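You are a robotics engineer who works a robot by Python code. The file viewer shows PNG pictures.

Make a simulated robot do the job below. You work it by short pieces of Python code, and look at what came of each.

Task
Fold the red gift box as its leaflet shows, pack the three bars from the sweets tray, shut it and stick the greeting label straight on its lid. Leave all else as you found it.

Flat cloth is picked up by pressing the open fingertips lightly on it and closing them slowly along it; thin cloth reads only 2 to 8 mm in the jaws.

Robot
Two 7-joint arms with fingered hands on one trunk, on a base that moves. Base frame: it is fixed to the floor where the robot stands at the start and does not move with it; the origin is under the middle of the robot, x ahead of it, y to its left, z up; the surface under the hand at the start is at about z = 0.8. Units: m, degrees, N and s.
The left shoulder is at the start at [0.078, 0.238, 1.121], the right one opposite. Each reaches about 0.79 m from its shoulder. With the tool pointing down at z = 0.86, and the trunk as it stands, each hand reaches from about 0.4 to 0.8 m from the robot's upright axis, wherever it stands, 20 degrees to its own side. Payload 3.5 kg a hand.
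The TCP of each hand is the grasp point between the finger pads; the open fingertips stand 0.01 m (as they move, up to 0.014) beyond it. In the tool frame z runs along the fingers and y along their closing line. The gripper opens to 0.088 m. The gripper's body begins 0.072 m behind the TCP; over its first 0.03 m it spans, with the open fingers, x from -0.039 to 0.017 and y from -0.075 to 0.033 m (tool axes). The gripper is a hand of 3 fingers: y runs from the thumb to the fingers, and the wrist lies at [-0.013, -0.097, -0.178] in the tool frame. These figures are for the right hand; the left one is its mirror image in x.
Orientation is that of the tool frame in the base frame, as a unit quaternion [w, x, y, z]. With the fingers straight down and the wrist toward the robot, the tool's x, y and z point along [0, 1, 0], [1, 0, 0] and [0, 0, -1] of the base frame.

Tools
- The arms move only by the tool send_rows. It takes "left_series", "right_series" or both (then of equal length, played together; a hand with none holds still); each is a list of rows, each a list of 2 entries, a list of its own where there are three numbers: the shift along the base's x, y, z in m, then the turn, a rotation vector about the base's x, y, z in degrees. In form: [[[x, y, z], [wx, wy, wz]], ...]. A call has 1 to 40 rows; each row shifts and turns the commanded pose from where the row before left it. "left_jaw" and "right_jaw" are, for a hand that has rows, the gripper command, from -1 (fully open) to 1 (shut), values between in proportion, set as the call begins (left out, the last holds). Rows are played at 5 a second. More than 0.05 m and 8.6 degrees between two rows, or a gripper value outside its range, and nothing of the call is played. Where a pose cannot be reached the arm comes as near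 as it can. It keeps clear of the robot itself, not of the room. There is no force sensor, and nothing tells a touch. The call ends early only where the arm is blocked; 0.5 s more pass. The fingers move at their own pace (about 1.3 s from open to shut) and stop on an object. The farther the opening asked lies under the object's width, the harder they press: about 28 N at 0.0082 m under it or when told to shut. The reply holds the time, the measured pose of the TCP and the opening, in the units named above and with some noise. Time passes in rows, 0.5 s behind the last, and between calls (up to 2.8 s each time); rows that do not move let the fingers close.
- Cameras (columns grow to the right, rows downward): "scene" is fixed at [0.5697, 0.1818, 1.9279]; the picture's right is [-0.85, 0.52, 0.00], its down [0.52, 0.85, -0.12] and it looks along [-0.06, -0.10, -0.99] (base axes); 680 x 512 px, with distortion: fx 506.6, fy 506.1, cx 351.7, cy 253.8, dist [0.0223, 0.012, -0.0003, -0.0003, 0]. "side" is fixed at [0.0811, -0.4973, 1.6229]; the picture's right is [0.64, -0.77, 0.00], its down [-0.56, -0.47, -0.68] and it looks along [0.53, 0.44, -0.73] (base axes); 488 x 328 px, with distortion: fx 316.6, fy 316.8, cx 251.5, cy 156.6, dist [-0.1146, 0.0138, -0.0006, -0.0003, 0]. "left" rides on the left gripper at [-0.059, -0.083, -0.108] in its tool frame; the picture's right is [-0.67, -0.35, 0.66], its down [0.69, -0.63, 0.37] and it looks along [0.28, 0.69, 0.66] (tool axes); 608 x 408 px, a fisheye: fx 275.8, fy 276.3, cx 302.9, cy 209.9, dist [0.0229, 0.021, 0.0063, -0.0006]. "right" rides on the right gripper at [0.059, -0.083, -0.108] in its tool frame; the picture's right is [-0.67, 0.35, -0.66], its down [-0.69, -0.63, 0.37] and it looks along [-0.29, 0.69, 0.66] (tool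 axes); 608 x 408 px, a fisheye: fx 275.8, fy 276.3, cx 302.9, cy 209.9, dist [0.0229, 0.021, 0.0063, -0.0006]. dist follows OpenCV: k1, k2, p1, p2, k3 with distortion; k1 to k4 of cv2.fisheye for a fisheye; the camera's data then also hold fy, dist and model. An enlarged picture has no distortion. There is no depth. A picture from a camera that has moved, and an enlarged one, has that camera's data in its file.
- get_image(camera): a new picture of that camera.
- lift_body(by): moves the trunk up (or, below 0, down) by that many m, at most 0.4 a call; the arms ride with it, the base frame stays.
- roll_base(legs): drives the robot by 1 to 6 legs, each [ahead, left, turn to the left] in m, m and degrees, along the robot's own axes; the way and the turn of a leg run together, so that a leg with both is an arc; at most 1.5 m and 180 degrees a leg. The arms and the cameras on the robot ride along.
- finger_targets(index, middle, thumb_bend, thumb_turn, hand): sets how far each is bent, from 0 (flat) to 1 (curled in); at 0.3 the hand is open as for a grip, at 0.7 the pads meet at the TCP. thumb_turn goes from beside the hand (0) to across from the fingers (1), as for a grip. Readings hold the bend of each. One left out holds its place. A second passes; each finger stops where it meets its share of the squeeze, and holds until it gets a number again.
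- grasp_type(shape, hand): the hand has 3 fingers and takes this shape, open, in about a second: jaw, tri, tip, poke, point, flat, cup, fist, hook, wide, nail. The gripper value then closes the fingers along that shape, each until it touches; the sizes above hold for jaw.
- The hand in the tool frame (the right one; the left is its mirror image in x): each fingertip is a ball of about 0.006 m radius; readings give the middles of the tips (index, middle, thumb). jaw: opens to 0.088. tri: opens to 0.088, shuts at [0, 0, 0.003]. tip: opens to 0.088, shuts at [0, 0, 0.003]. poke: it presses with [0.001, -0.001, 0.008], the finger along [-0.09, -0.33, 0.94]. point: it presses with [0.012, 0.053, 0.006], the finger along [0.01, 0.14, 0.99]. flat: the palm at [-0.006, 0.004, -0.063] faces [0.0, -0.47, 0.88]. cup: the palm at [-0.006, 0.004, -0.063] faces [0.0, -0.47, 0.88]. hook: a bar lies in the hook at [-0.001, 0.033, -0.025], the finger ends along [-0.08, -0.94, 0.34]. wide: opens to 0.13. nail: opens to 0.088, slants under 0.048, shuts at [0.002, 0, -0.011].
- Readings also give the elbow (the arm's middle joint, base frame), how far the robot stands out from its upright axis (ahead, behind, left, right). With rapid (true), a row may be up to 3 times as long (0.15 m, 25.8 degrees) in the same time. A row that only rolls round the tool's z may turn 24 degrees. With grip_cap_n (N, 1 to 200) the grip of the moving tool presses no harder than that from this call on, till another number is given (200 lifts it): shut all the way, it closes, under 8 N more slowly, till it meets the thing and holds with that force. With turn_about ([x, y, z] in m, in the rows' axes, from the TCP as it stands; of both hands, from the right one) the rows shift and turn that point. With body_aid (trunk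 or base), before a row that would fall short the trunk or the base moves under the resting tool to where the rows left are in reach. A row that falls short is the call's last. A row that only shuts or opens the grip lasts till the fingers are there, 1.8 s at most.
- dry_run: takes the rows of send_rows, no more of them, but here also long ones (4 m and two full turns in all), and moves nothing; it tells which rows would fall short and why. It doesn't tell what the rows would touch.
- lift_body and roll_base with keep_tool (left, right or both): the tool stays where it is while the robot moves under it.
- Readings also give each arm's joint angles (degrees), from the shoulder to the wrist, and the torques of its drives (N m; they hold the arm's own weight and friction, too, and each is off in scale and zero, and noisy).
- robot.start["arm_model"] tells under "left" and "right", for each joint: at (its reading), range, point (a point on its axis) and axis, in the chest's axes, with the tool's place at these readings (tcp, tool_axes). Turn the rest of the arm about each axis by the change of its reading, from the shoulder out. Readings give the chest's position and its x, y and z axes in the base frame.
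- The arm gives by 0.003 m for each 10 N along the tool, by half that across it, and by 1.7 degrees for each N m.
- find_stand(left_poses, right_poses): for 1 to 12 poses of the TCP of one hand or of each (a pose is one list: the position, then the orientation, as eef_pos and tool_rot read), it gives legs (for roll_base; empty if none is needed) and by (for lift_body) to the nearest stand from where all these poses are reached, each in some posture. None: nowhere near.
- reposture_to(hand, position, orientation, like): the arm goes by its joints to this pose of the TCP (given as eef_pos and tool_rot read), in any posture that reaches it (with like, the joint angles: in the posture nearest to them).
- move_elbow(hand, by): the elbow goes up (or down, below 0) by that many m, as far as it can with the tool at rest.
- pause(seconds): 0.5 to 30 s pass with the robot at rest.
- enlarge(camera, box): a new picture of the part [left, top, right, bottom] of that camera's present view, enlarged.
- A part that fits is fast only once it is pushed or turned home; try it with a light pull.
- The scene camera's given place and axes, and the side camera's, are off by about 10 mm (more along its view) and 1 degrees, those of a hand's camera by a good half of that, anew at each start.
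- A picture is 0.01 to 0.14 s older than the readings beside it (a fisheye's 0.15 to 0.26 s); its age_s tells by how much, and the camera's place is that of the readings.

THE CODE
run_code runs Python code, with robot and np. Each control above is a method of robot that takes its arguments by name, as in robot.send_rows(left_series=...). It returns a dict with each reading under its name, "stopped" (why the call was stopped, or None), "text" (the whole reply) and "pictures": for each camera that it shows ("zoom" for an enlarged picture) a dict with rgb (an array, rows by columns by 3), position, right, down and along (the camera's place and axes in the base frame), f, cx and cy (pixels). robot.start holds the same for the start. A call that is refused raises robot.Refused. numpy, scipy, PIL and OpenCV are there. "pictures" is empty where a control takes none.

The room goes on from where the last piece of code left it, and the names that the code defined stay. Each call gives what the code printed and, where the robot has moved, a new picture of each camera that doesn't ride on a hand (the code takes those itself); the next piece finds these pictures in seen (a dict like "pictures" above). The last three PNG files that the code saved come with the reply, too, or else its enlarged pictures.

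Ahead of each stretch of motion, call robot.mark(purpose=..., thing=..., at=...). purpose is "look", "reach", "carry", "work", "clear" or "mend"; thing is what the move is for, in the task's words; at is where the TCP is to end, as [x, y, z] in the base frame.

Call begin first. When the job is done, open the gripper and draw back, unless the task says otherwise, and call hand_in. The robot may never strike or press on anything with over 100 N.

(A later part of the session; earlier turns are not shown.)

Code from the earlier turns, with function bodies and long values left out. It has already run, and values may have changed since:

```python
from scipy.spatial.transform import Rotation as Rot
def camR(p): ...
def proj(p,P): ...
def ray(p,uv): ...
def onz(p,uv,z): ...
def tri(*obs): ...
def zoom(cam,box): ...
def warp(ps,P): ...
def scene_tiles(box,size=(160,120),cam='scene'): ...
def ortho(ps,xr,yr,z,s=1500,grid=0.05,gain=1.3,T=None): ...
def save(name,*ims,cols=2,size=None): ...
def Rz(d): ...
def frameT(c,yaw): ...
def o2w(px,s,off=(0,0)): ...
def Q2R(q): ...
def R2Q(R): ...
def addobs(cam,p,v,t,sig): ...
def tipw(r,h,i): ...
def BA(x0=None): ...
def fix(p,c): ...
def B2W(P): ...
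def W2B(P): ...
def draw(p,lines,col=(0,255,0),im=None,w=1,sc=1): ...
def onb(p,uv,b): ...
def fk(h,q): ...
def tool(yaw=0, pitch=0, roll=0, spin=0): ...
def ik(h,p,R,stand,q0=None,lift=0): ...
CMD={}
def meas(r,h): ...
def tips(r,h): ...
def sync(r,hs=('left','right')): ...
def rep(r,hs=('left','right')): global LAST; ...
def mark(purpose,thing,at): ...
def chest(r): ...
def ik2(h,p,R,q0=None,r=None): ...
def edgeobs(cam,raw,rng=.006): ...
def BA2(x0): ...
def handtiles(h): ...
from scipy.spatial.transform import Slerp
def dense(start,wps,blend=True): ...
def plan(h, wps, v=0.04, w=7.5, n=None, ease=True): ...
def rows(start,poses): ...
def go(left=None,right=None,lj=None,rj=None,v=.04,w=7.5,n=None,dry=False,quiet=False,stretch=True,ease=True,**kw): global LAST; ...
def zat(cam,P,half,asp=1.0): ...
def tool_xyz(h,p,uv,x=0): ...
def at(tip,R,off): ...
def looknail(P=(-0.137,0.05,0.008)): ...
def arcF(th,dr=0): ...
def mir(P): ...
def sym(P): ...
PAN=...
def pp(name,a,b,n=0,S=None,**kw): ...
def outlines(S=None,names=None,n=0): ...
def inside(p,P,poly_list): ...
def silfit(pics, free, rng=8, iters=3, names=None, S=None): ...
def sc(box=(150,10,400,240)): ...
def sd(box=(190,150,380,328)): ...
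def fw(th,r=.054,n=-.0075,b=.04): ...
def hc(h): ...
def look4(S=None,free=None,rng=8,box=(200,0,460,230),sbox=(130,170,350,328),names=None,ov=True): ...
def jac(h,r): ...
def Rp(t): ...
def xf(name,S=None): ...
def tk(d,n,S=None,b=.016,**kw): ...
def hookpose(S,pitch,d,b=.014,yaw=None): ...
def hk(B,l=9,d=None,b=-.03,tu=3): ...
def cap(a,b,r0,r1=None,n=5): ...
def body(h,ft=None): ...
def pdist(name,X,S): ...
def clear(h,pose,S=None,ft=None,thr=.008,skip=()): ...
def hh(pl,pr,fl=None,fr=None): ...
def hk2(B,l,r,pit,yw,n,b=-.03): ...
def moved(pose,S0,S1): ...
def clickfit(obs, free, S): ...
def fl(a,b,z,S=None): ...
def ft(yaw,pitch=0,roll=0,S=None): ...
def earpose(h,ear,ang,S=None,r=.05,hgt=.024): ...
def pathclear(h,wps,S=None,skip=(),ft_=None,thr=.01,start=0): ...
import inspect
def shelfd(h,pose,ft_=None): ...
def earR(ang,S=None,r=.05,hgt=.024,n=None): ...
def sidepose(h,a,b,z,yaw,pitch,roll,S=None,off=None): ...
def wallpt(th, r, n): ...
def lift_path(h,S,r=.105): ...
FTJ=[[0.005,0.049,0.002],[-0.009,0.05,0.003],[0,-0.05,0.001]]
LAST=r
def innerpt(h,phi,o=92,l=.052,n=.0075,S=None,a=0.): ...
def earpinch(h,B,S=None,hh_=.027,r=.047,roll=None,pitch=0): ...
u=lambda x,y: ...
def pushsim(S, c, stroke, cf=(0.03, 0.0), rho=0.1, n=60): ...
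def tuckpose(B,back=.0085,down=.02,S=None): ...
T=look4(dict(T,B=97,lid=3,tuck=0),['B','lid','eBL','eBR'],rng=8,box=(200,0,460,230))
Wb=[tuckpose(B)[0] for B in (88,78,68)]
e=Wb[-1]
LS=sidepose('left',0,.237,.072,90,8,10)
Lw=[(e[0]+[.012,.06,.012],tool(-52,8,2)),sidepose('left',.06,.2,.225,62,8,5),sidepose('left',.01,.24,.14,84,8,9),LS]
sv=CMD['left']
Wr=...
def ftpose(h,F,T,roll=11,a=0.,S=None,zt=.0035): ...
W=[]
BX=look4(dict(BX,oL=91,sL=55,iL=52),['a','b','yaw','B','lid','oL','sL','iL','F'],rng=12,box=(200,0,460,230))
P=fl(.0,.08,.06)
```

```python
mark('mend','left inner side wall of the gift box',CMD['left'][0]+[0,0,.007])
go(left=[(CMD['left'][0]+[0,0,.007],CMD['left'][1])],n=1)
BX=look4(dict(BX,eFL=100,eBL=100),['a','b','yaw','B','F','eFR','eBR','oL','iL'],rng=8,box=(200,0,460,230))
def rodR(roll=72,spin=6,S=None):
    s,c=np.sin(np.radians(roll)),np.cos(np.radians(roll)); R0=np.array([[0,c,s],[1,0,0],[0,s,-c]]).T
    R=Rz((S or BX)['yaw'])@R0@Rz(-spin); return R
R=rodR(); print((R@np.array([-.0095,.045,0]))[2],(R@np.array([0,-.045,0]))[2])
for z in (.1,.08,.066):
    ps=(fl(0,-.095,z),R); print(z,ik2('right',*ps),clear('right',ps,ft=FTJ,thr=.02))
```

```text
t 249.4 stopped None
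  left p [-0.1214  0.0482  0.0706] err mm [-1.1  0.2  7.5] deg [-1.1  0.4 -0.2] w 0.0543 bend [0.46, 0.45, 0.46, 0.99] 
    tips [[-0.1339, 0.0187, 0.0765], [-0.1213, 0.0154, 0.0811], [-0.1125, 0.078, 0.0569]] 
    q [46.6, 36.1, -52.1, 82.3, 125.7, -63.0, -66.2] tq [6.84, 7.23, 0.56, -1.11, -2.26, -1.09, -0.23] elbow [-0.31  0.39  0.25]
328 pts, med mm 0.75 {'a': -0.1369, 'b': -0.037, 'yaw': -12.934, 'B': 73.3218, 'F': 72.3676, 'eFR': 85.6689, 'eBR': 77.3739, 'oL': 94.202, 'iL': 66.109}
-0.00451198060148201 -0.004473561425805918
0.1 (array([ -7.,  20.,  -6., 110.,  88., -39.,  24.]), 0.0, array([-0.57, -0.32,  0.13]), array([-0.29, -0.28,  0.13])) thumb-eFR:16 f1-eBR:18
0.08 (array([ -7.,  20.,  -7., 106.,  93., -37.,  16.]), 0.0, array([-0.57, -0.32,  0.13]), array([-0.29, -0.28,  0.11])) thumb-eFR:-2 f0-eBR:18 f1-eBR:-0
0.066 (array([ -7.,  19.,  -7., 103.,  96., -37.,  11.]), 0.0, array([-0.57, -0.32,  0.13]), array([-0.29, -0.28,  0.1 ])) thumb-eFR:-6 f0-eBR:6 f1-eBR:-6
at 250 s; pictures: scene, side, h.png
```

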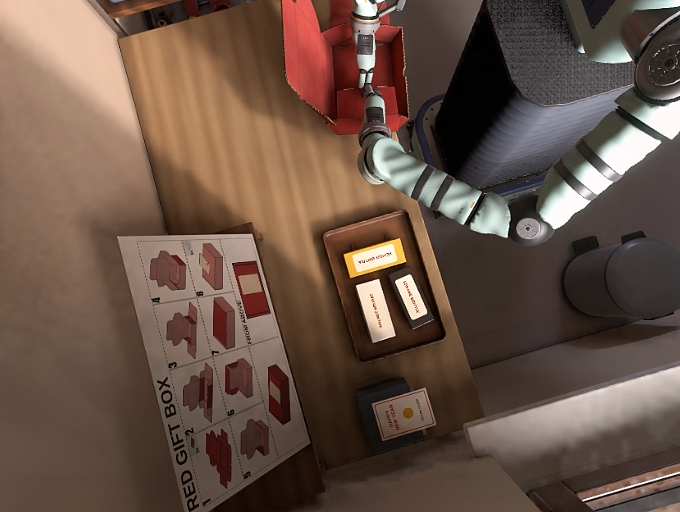

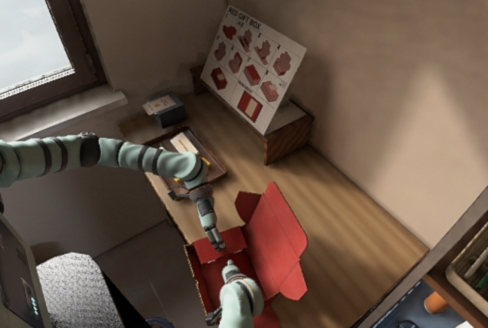

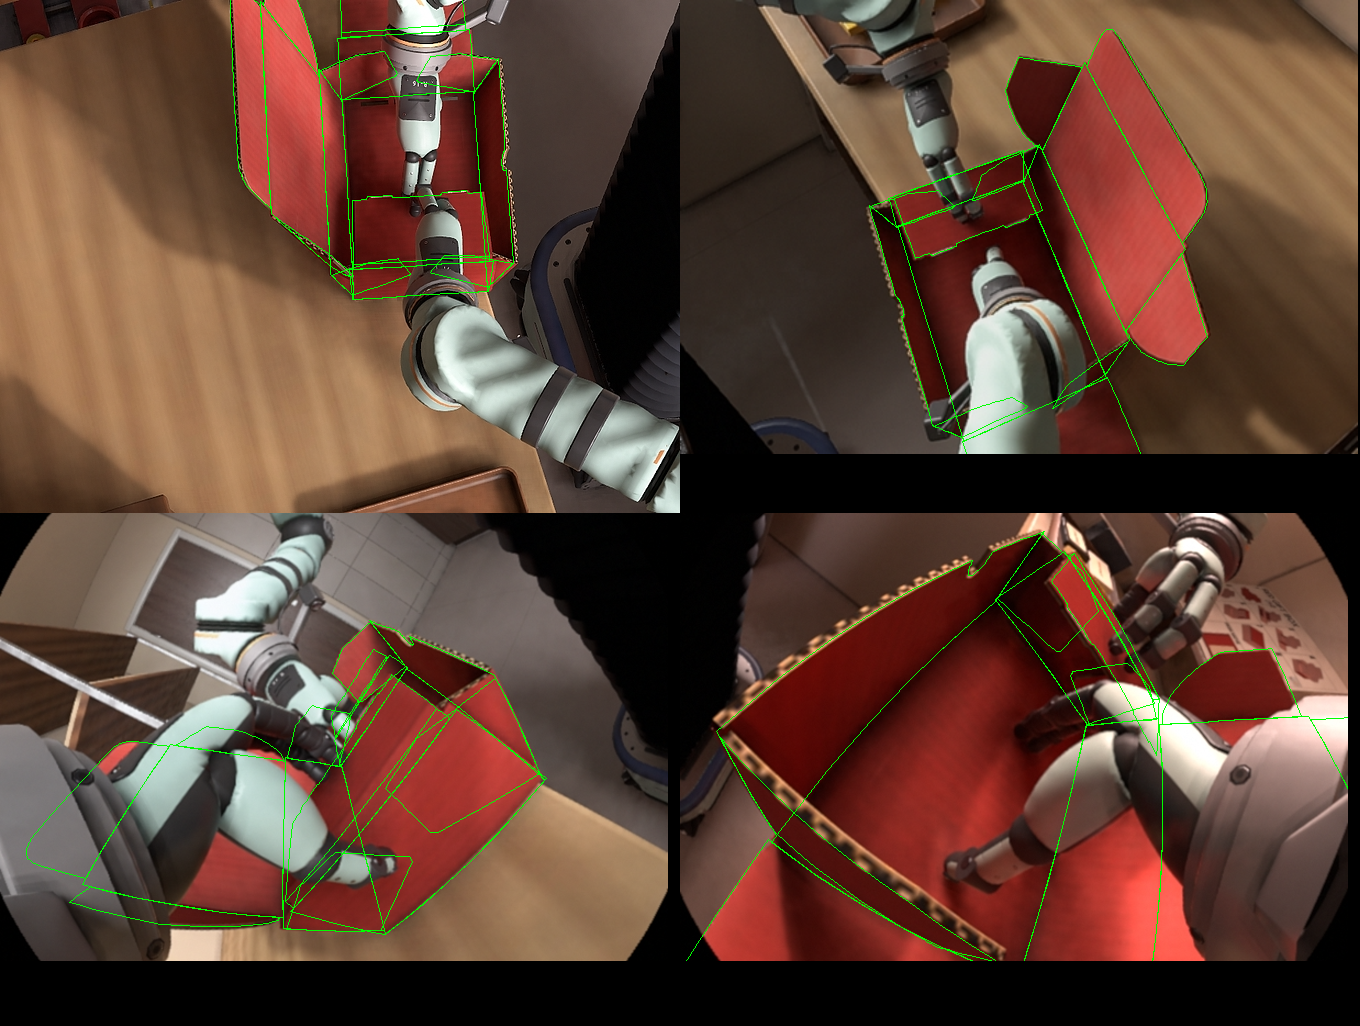

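```python
R=rodR(82,7); c=CMD['right']
HV=(fl(0,-.09,.102),R)
mid=Slerp([0,1],Rot.from_matrix([c[1],R]))
Rw=[(c[0]+[0,0,.011],c[1],.012),(fl(.002,-.042,.03),c[1],.02),(fl(.002,-.046,.085),mid(.06).as_matrix()),(fl(0,-.075,.125),mid(.45).as_matrix()),(fl(0,-.09,.118),mid(.85).as_matrix()),HV]
pathclear('right',Rw,ft_=FTJ,skip=('floor',),thr=.015,start=2)
Lm=meas(LAST,'left')
print(min(hh(Lm,p) for p in plan('right',Rw,v=.01,w=4)))
go(right=Rw+[(fl(0,-.09,.067),rodR(82,10))],dry=True,v=.03)
```

```text
right 38 steps: thumb-eFR:12@3
(np.float64(0.032), 'f0-f0')
20 rows: every row is in reach
at 252 s; pictures: scene, side
```

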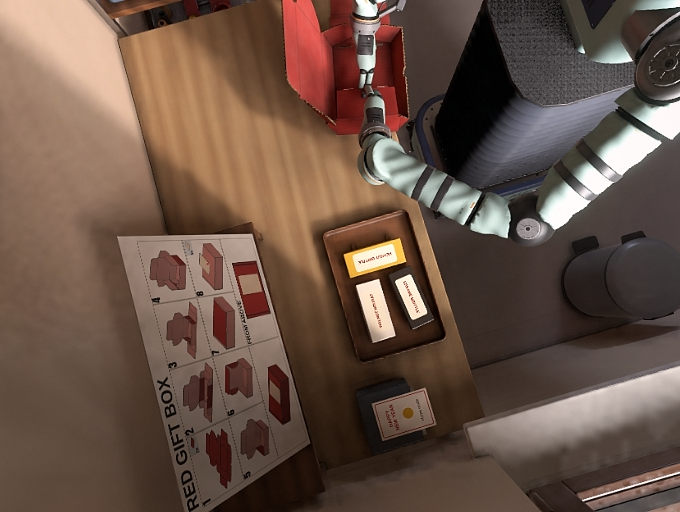

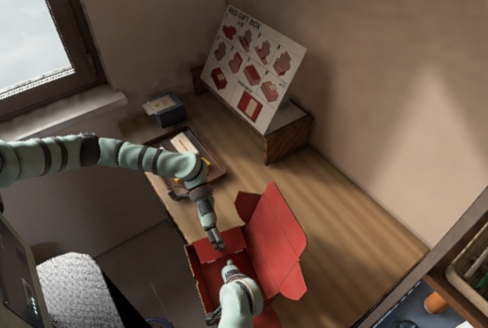

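```python
mark('reach','right corner flaps (to stand the front and back walls upright)',HV[0])
go(right=Rw,rj=-.8,v=.03); rep(LAST,['left'])
BX=look4(BX,['a','b','yaw','B','F','eFR','eBR','oL','iL'],rng=8,box=(200,0,460,230))
```

```text
t 256.5 stopped None
  right p [-0.1559 -0.1244  0.1036] err mm [1.1 0.4 1.6] deg [-0.3  0.1  0.3] w 0.079 bend [0.34, 0.34, 0.33, 0.98] 
    tips [[-0.1112, -0.1282, 0.113], [-0.1112, -0.1315, 0.0998], [-0.2004, -0.1115, 0.0977]] 
    q [-7.1, 19.8, -7.4, 105.1, 111.1, -35.9, 4.4] tq [1.68, 1.73, 2.52, 6.21, 0.13, 0.16, -0.13] elbow [-0.57 -0.32  0.13]
t 256.5 stopped None
  left p [-0.122   0.0476  0.07  ] err mm [-1.7 -0.4  6.9] deg [-0.9  0.3 -0.4] w 0.0541 bend [0.45, 0.45, 0.46, 0.99] 
    tips [[-0.1356, 0.0172, 0.077], [-0.1221, 0.0147, 0.0804], [-0.1131, 0.0774, 0.0564]] 
    q [46.7, 36.0, -52.2, 82.3, 125.5, -63.1, -66.2] tq [7.23, 6.14, 1.44, -0.56, -1.81, -0.74, -0.21] elbow [-0.32  0.39  0.25]
379 pts, med mm 0.87 {'a': -0.1359, 'b': -0.0365, 'yaw': -13.0101, 'B': 74.1539, 'F': 72.0206, 'eFR': 83.7961, 'eBR': 76.0571, 'oL': 95.0923, 'iL': 66.1147}
at 256 s; pictures: scene, side, h.png
```

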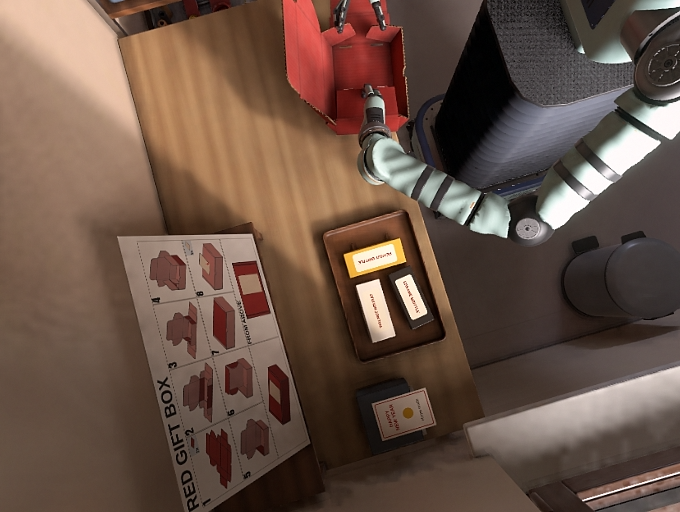

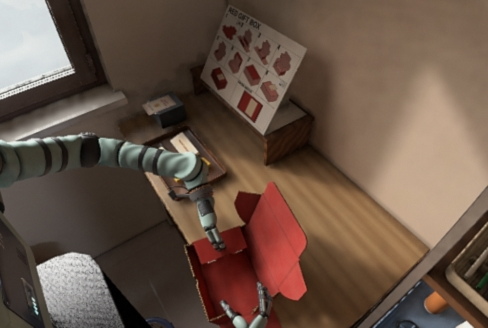

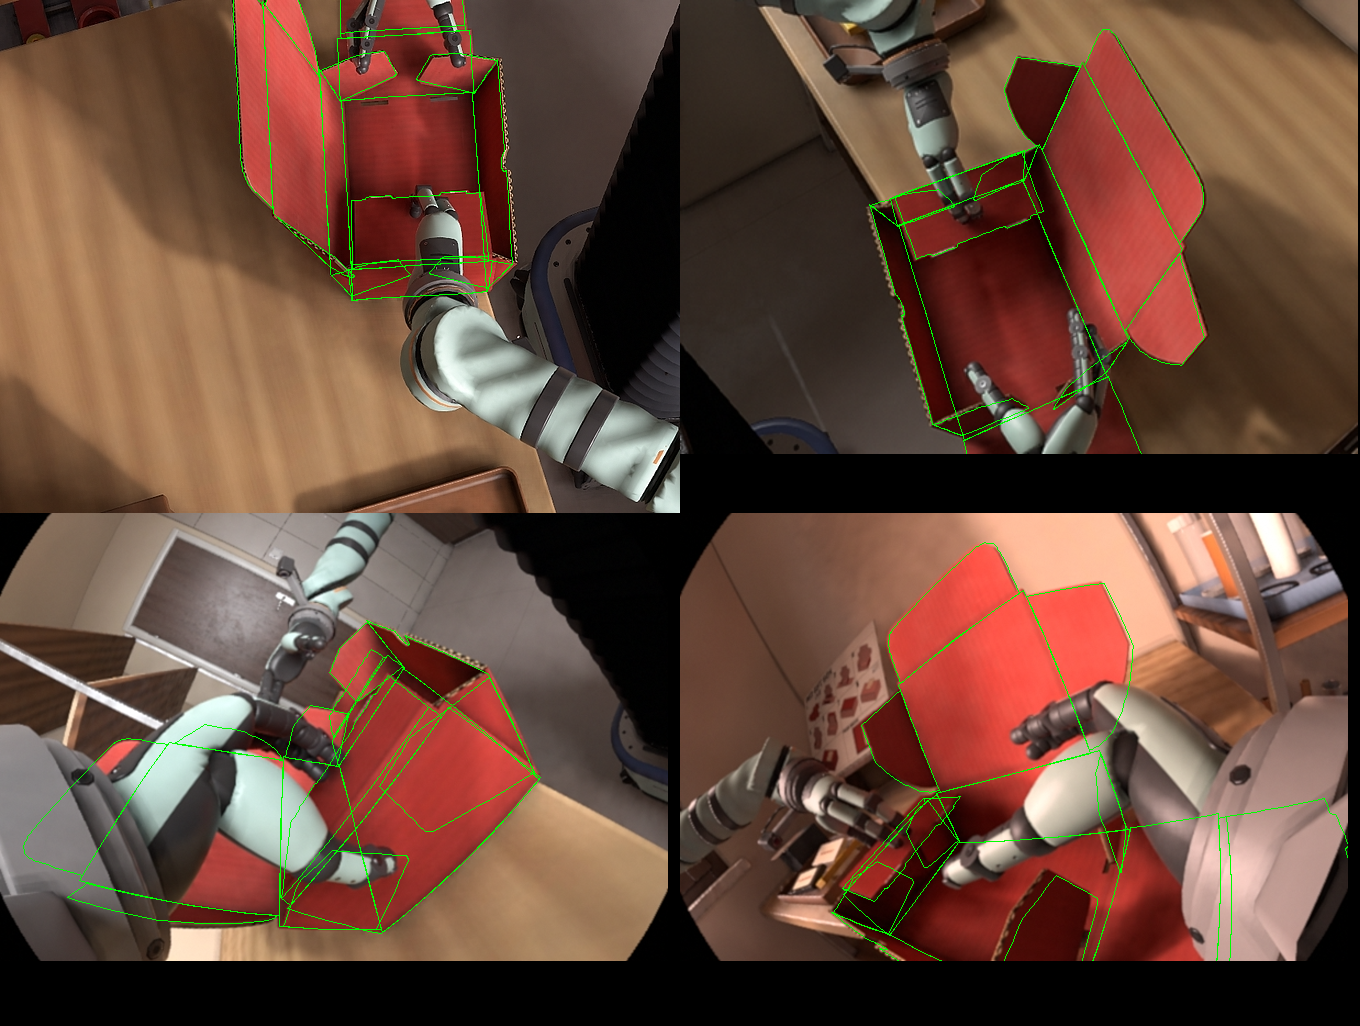

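```python
mark('work','front and back walls of the gift box',fl(0,-.097,.067))
go(right=[(fl(0,-.097,.088),rodR(82,7)),(fl(0,-.097,.078),rodR(82,7),.005)],v=.012)
go(right=[(fl(0,-.097,.067),rodR(82,10))],rj=.09,n=2,ease=False); rep(LAST,['left'])
BX=look4(dict(BX,B=86,F=86,lid=0),['a','b','yaw','B','F','eFR','eBR','oL','iL'],rng=12,box=(200,0,460,230))
```

```text
t 258.0 stopped None
  right p [-0.1594 -0.1292  0.0791] err mm [-1.7  1.8  1.1] deg [-0.3  0.1  0.4] w 0.0798 bend [0.34, 0.34, 0.32, 0.96] 
    tips [[-0.1147, -0.133, 0.0885], [-0.1134, -0.1373, 0.0752], [-0.2044, -0.1163, 0.0748]] 
    q [-7.2, 17.1, -5.5, 100.0, 116.4, -40.1, -1.9] tq [-0.23, 1.74, 1.55, 5.04, -0.45, -0.19, -0.24] elbow [-0.57 -0.31  0.12]
t 258.9 stopped None
  right p [-0.1586 -0.1305  0.072 ] err mm [-0.8  0.5  5. ] deg [-0.5  0.2  0.2] w 0.0457 bend [0.5, 0.49, 0.49, 0.95] 
    tips [[-0.1306, -0.1321, 0.081], [-0.1279, -0.1349, 0.0696], [-0.1848, -0.1206, 0.0747]] 
    q [-7.0, 14.7, -3.6, 97.4, 119.7, -43.5, -8.0] tq [-4.59, 1.48, 0.41, -0.06, -2.18, -0.48, -0.46] elbow [-0.57 -0.29  0.12]
t 258.9 stopped None
  left p [-0.1216  0.0479  0.0695] err mm [-1.3 -0.1  6.4] deg [-1.   0.2 -0.2] w 0.0538 bend [0.45, 0.45, 0.46, 0.99] 
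    tips [[-0.1346, 0.018, 0.0771], [-0.1216, 0.0151, 0.08], [-0.1127, 0.0777, 0.0559]] 
    q [46.7, 36.0, -52.3, 82.1, 125.3, -62.9, -66.2] tq [7.09, 6.08, 1.15, 0.07, -1.62, -0.99, -0.13] elbow [-0.32  0.39  0.25]
283 pts, med mm 0.86 {'a': -0.136, 'b': -0.0368, 'yaw': -12.951, 'B': 86.1626, 'F': 77.1078, 'eFR': 90.9773, 'eBR': 63.7608, 'oL': 94.7259, 'iL': 62.4512}
at 259 s; pictures: scene, side, h.png
```

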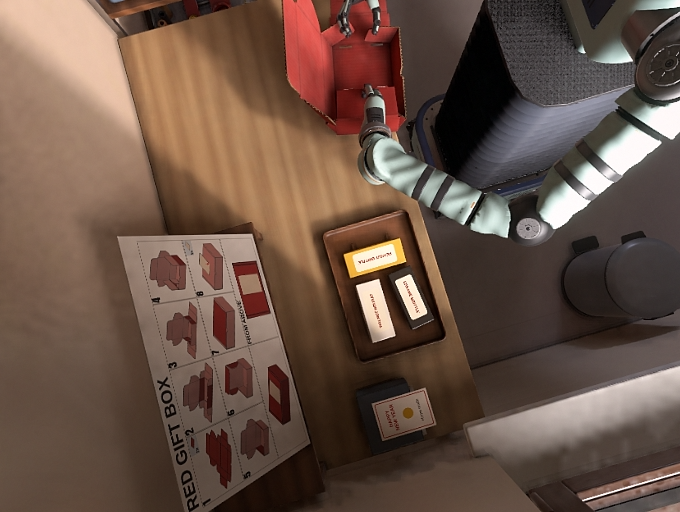

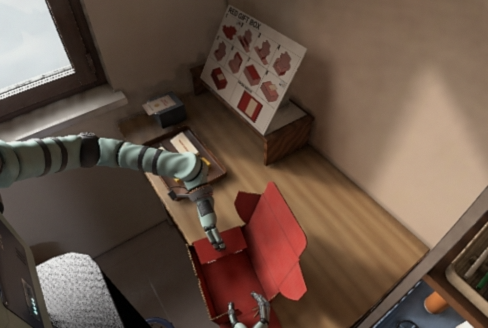

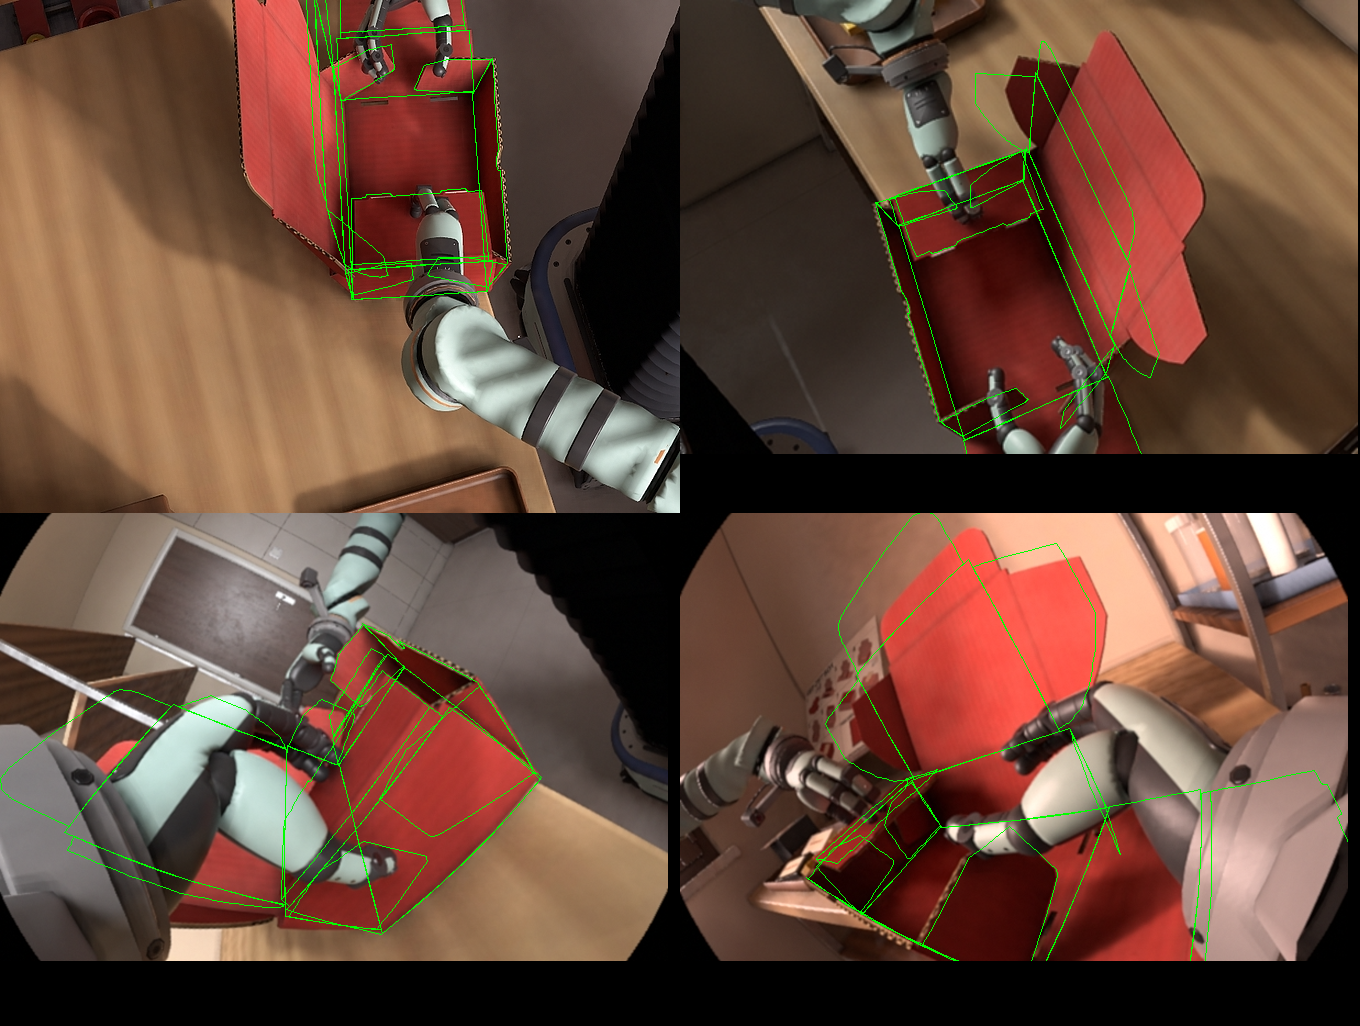

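```python
mark('work','front and back walls of the gift box',CMD['left'][0]+[0,0,.012])
go(left=[(CMD['left'][0]+[0,0,.012],CMD['left'][1])],n=2,ease=False); rep(LAST,['right'])
BX=look4(dict(BX,B=80,F=82,lid=0),['a','b','yaw','B','F','eFR','eBR','oL','iL'],rng=14,box=(200,0,460,230))
P=fl(.0,-.11,.06)
save('raw.png',zat('side',P,30),zat('scene',P,35),zat('right',P,90),zat('left',P,60))
```

```text
t 259.8 stopped None
  left p [-0.1202  0.048   0.0769] err mm [ 0.1 -0.1  1.8] deg [-0.2  0.1 -0.3] w 0.0514 bend [0.51, 0.45, 0.46, 0.99] 
    tips [[-0.1333, 0.0241, 0.0818], [-0.1202, 0.015, 0.0869], [-0.1112, 0.078, 0.0637]] 
    q [47.6, 36.9, -52.6, 83.9, 124.4, -62.7, -64.0] tq [11.03, 4.99, 4.29, 2.26, -0.12, -0.12, 0.03] elbow [-0.31  0.39  0.25]
t 259.8 stopped None
  right p [-0.156  -0.1319  0.0717] err mm [ 1.7 -0.9  4.7] deg [-0.6 -0.3 -0. ] w 0.0339 bend [0.52, 0.5, 0.58, 0.97] 
    tips [[-0.1308, -0.1319, 0.0811], [-0.1274, -0.1345, 0.0679], [-0.1743, -0.1252, 0.0752]] 
    q [-7.0, 14.4, -3.3, 97.3, 119.9, -43.6, -8.6] tq [-5.86, 2.23, -1.33, -0.15, -2.36, -1.25, -0.47] elbow [-0.57 -0.3   0.12]
322 pts, med mm 1.18 {'a': -0.1358, 'b': -0.0358, 'yaw': -13.0077, 'B': 81.2761, 'F': 71.7074, 'eFR': 95.5271, 'eBR': 46.4022, 'oL': 90.7901, 'iL': 68.4669}
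at 260 s; pictures: scene, side, h.png, raw.png
```

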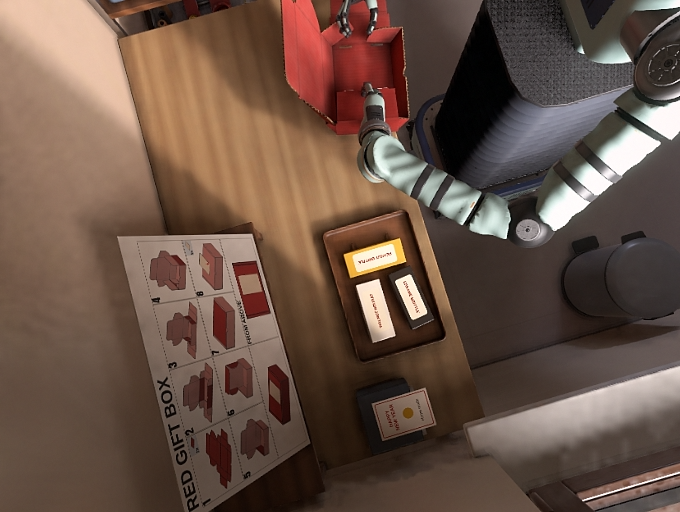

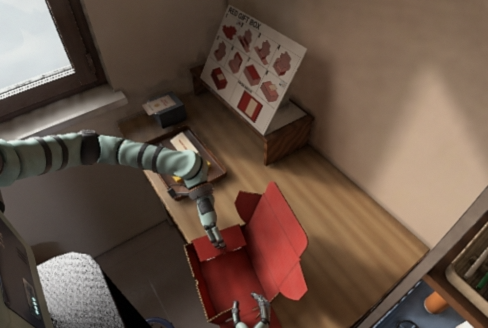

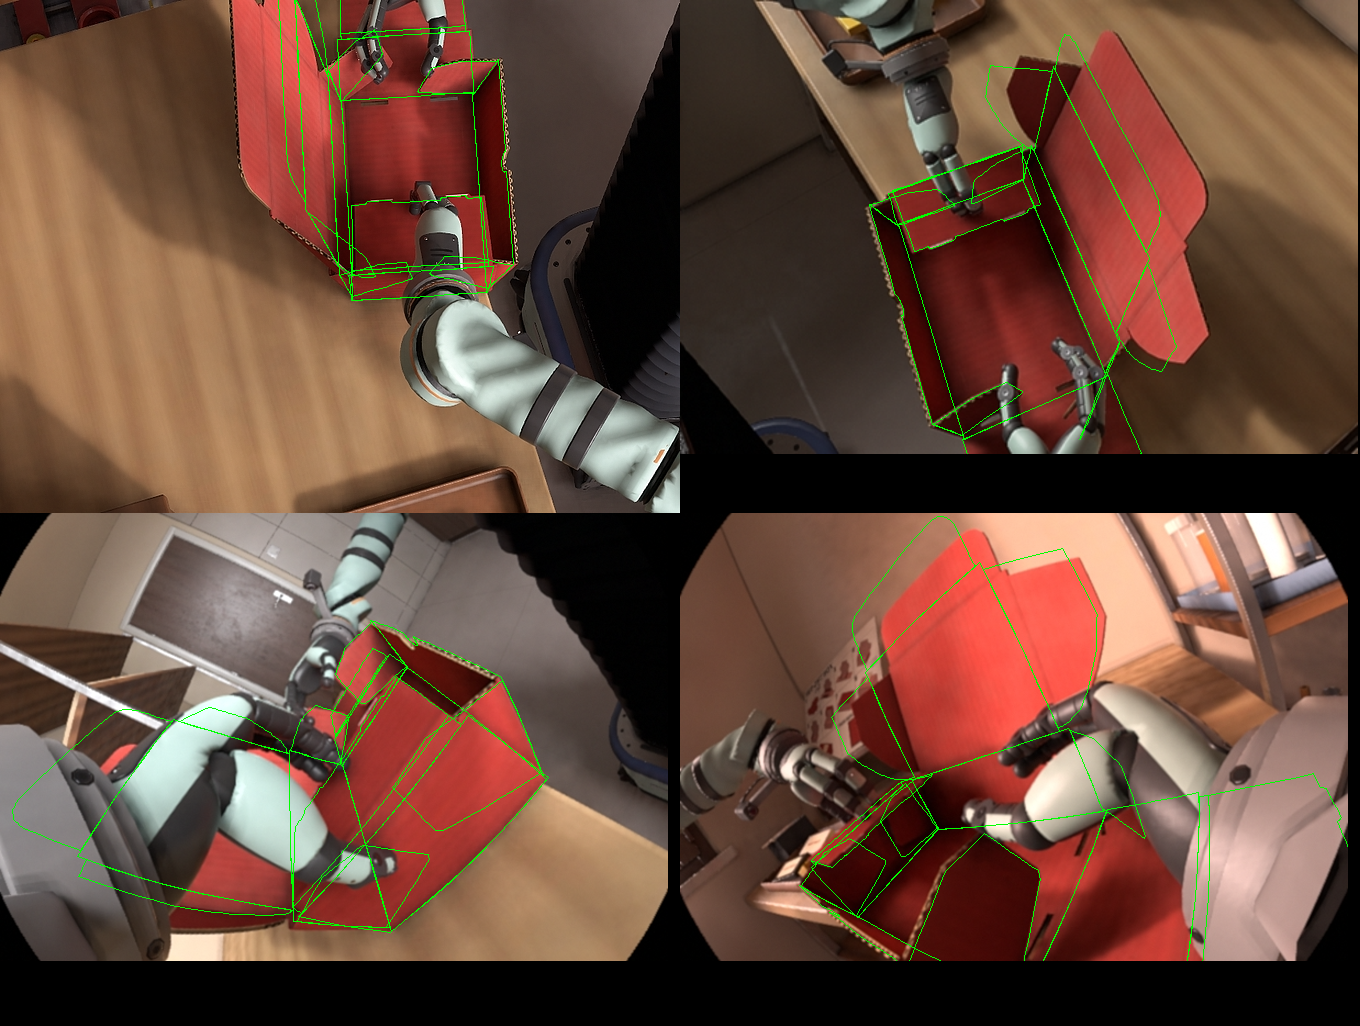

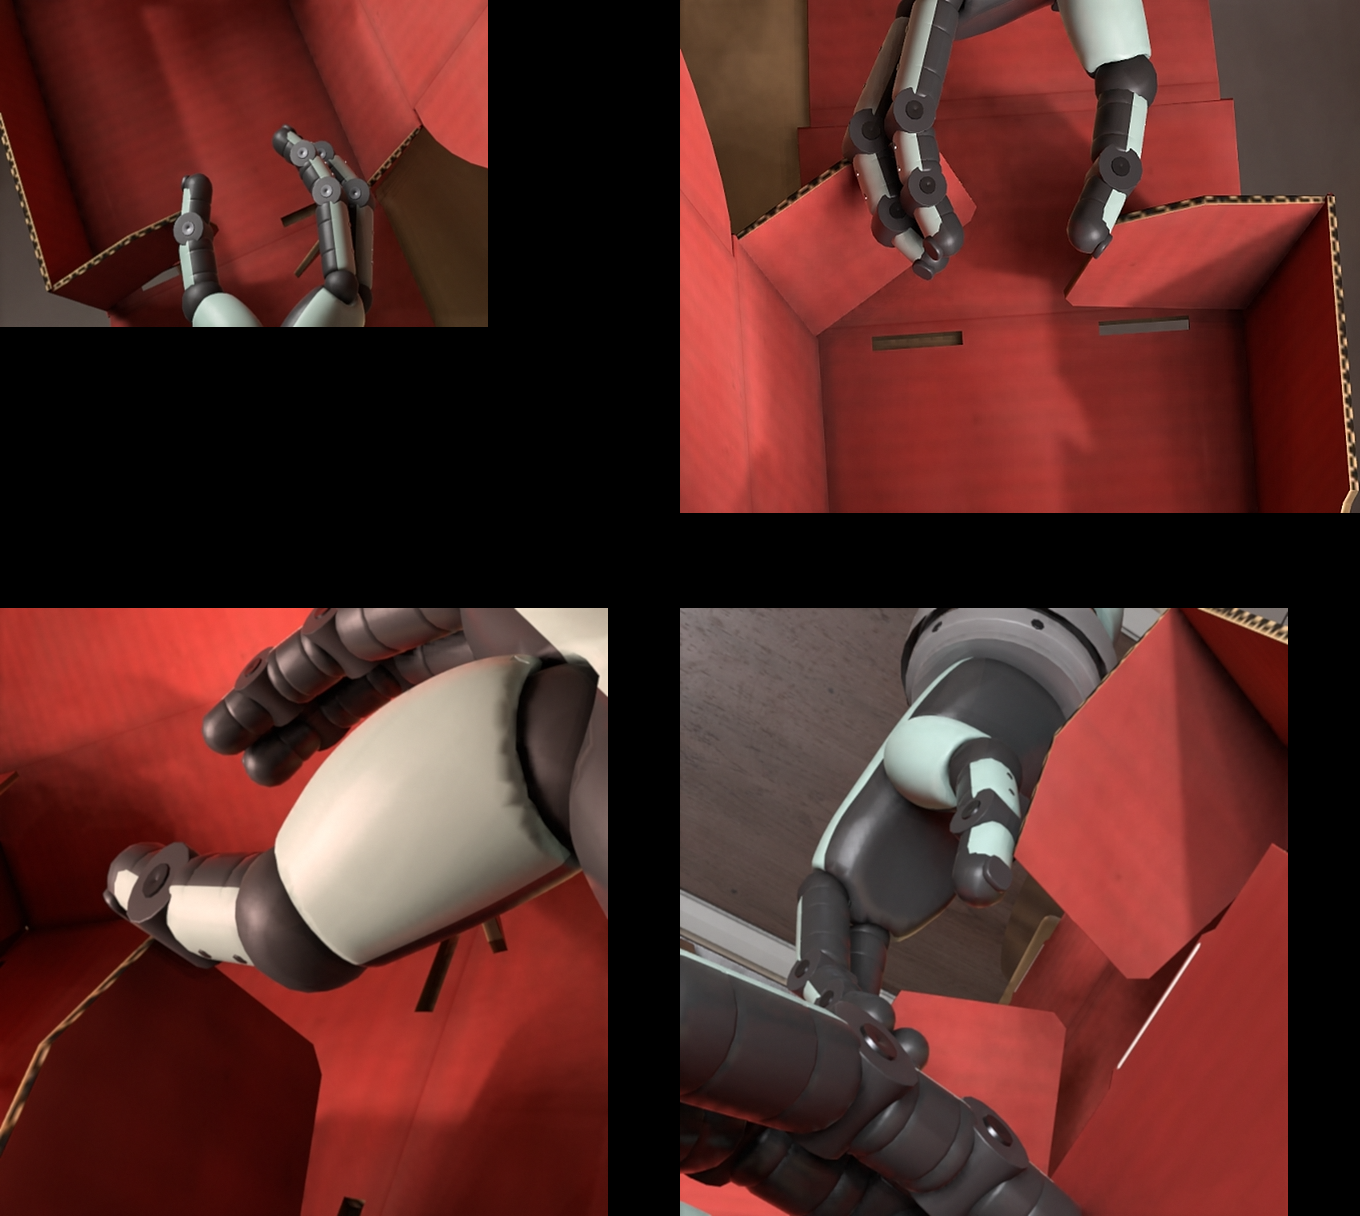

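```python
BX=look4(dict(BX,B=73,lid=0,eBR=58),['a','b','yaw','B','lid','F','eFR'],rng=8,box=(200,0,460,230))
P=fl(.0,-.11,.06); z1=zat('scene',P,35); z2=zat('side',P,30)
ims=[]
for p in (z1,z2):
    im=draw(p,[[pp('eBR',a,b,eBR=e) for a,b in PAN['eBR'][3]] for e in (58,)]+[[pp('eFR',a,b) for a,b in PAN['eFR'][3]]]); 
    im=draw(p,[[pp('eBR',a,b,eBR=e) for a,b in PAN['eBR'][3]] for e in (48,)],col=(0,200,255),im=im); ims.append(im)
save('raw.png',*ims)
def rel(p,S=None):
    S=S or BX; return Rz(-S['yaw'])@(np.array(p)-[S['a'],S['b'],0])
print(LAST['right_fingertips'],LAST['right_bend']); print([rel(t).round(4) for t in tips(LAST,'right')],rel(meas(LAST,'right')[0]).round(4))
print([rel(t).round(4) for t in tips(LAST,'left')])
```

```text
377 pts, med mm 0.81 {'a': -0.1358, 'b': -0.036, 'yaw': -13.1738, 'B': 73.3726, 'lid': -1.5158, 'F': 71.5112, 'eFR': 95.4482}
[[0.0055, 0.026, 0.0043], [-0.0083, 0.0274, 0.0045], [0.0073, -0.0183, 0.0019]] [0.52, 0.5, 0.58, 0.97]
[array([ 0.0268, -0.0922,  0.0811]), array([ 0.0306, -0.094 ,  0.0679]), array([-0.0171, -0.0956,  0.0752])] [ 0.0022 -0.098   0.0717]
[array([-0.0113,  0.0591,  0.0818]), array([0.0036, 0.0532, 0.0869]), array([-0.002 ,  0.1166,  0.0637])]
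at 260 s; pictures: h.png, raw.png
```

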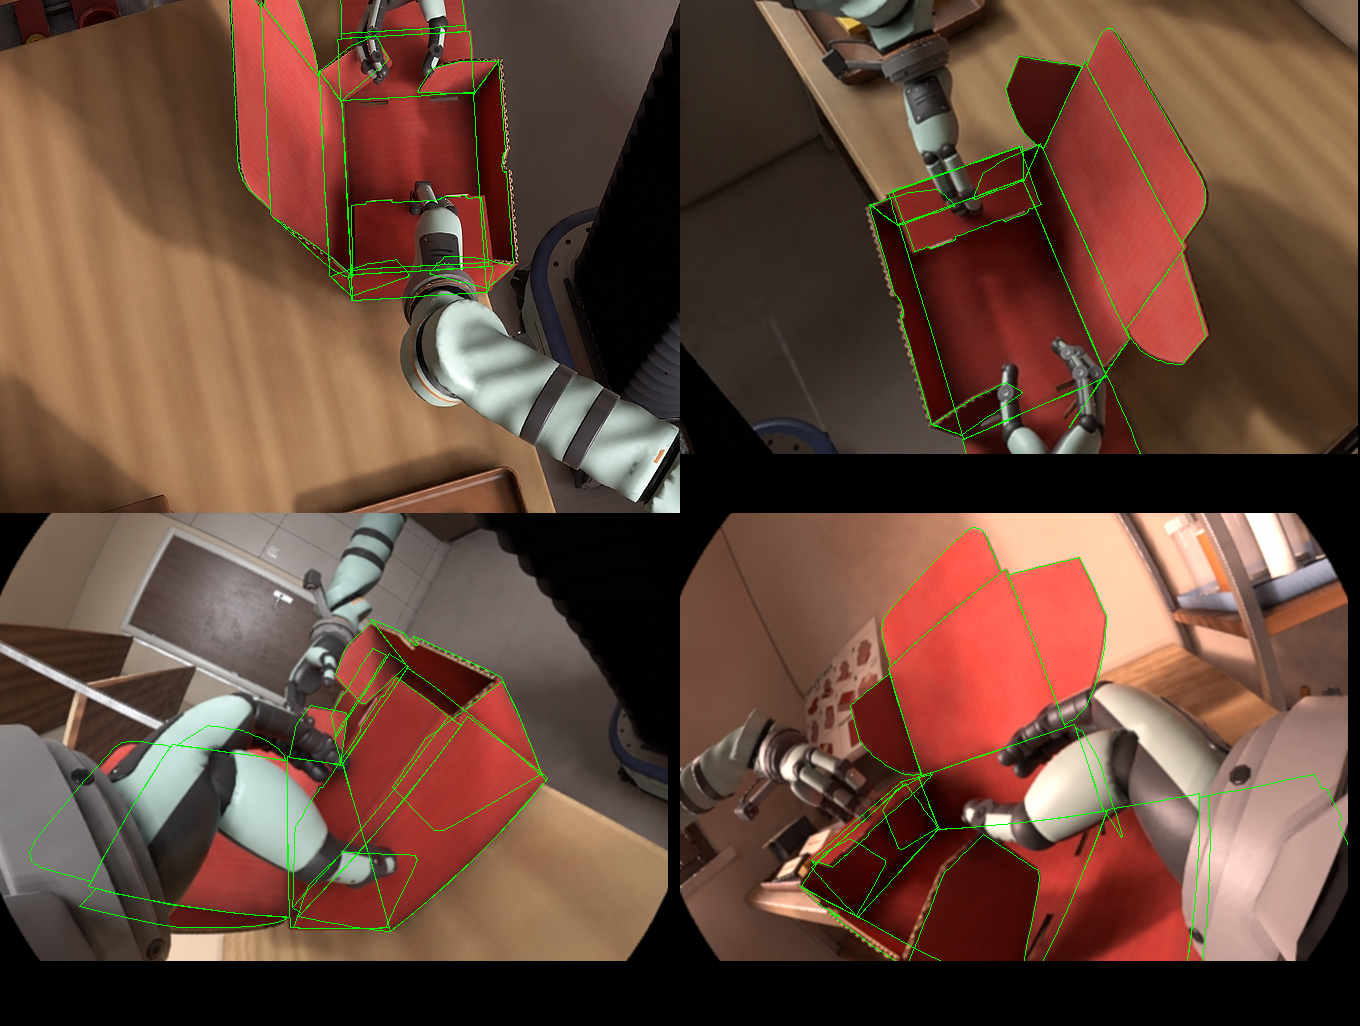

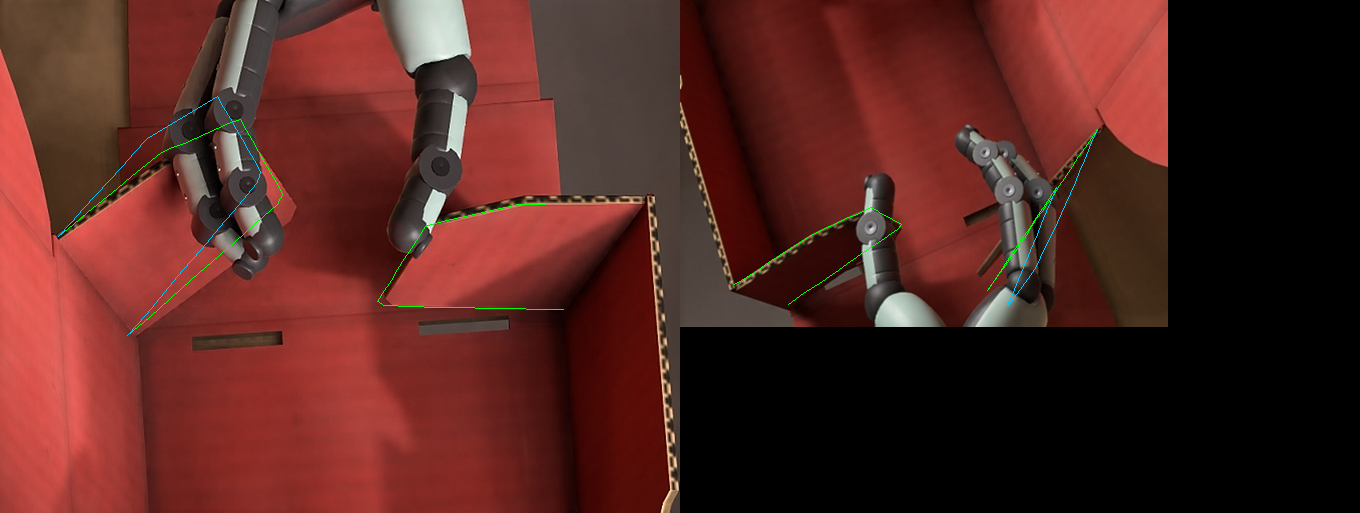

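```python
for nm,a,b in [('mPIP',(187,128),(361,188)),('iPIP',(233,108),(329,189)),('iDIP',(246,184),(306,152)),('thIP',(441,166),(191,227)),('hinge top',(55,238),(418,127)),('F top corner',(651,197),(52,289)),('ear low corner',(293,210),(300,275))]:
    X=tri([z1,z2],[a,b]) if len(inspect.signature(tri).parameters)==2 else None
    print(nm,X)
```

```text
(*obs)
mPIP None
iPIP None
iDIP None
thIP None
hinge top None
F top corner None
ear low corner None
at 260 s; pictures: none, as the robot has not moved
```

```python
pm,Rm=meas(LAST,'right')
for nm,a,b in [('mPIP',(187,128),(361,188)),('iPIP',(233,108),(329,189)),('iDIP',(246,184),(306,152)),('thIP',(441,166),(191,227)),('hinge top',(55,238),(418,127)),('F top corner',(651,197),(52,289)),('ear low corner',(293,210),(300,275))]:
    X,e=tri((z1,a),(z2,b)); Bp=W2B(X); print(nm,rel(Bp).round(4),'tool',(Rm.T@(Bp-pm)).round(4),np.round(e,4))
save('raw.png',zat('left',fl(.03,-.11,.07),35),zat('right',fl(.03,-.11,.07),110))
```

```text
mPIP [ 0.0477 -0.1255  0.086 ] tool [ 0.0016  0.0465 -0.0294] [0.0011 0.0011]
iPIP [ 0.0332 -0.1238  0.0973] tool [ 0.0155  0.0343 -0.0294] [0.0005 0.0005]
iDIP [ 0.0307 -0.1036  0.091 ] tool [ 0.0128  0.0313 -0.0084] [0.0006 0.0006]
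thIP [-0.0278 -0.111   0.0818] tool [ 0.0133 -0.028  -0.0144] [0.0008 0.0008]
hinge top [ 0.0885 -0.105   0.0651] tool [-0.0231  0.0836 -0.0061] [0.0002 0.0002]
F top corner [-0.0921 -0.107   0.0649] tool [ 0.0092 -0.0942 -0.0078] [0.0006 0.0006]
ear low corner [ 0.016  -0.133   0.0253] tool [-0.0528  0.0043 -0.0277] [0.0008 0.0008]
at 260 s; pictures: raw.png
```

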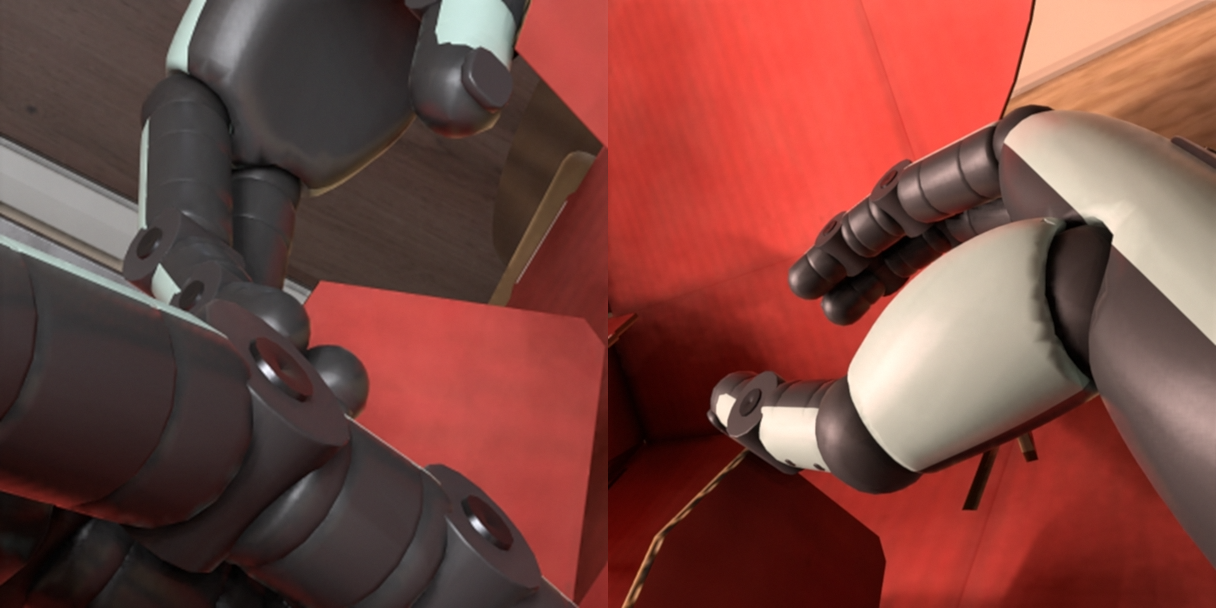

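```python
CP=np.array([-.013,.0465,-.0294]); c=CMD['right']; c0=c[0]+c[1]@CP; Y=Rz(BX['yaw']); R2=rodR(87,-5)
Rw=[at(c0,R2,CP),at(c0+Y@[-.011,.006,-.0044],R2,CP),at(c0+Y@[-.024,.0134,-.012],R2,CP)]
print([rel(p).round(3) for p,R in Rw],clear('right',Rw[-1],dict(BX,B=92,eBR=82),thr=.012))
if go(right=Rw,dry=True):
    mark('work','back wall of the gift box',Rw[-1][0]); go(right=Rw,v=.008,w=6); rep(LAST,['left'])
    BX=look4(dict(BX,B=88,eBR=80,lid=0),['a','b','yaw','B','F','eFR','eBR'],rng=14,box=(200,0,460,230))
    save('raw.png',zat('scene',P,35),zat('side',P,30))
```

```text
[array([ 0.003, -0.097,  0.082]), array([-0.008, -0.091,  0.077]), array([-0.021, -0.083,  0.07 ])] thumb-eFR:-6 f0-eBR:8 f1-eBR:-9
4 rows: every row is in reach
t 261.9 stopped None
  right p [-0.175  -0.1119  0.0741] err mm [0.  0.7 4.2] deg [-0.9 -0.8 -0.2] w 0.0398 bend [0.52, 0.51, 0.51, 1.0] 
    tips [[-0.1484, -0.1136, 0.0775], [-0.1492, -0.1152, 0.0632], [-0.2004, -0.1031, 0.0758]] 
    q [-10.1, 19.4, -11.3, 103.8, 110.6, -31.7, 10.3] tq [-2.82, 2.23, 1.32, 0.16, -0.9, 0.07, 0.15] elbow [-0.59 -0.31  0.13]
t 261.9 stopped None
  left p [-0.1206  0.0485  0.0765] err mm [-0.3  0.5  1.4] deg [-0.2  0.  -0.2] w 0.0561 bend [0.44, 0.45, 0.45, 0.99] 
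    tips [[-0.1342, 0.0175, 0.0827], [-0.1207, 0.0155, 0.0865], [-0.111, 0.0788, 0.0629]] 
    q [47.5, 36.8, -52.6, 83.8, 124.4, -62.8, -64.1] tq [11.52, 4.2, 5.11, 2.7, 0.23, 0.16, 0.04] elbow [-0.31  0.39  0.25]
455 pts, med mm 1.49 {'a': -0.1326, 'b': -0.0343, 'yaw': -10.2501, 'B': 88.3833, 'F': 71.6209, 'eFR': 83.1915, 'eBR': 74.9989}
at 262 s; pictures: scene, side, h.png, raw.png
```

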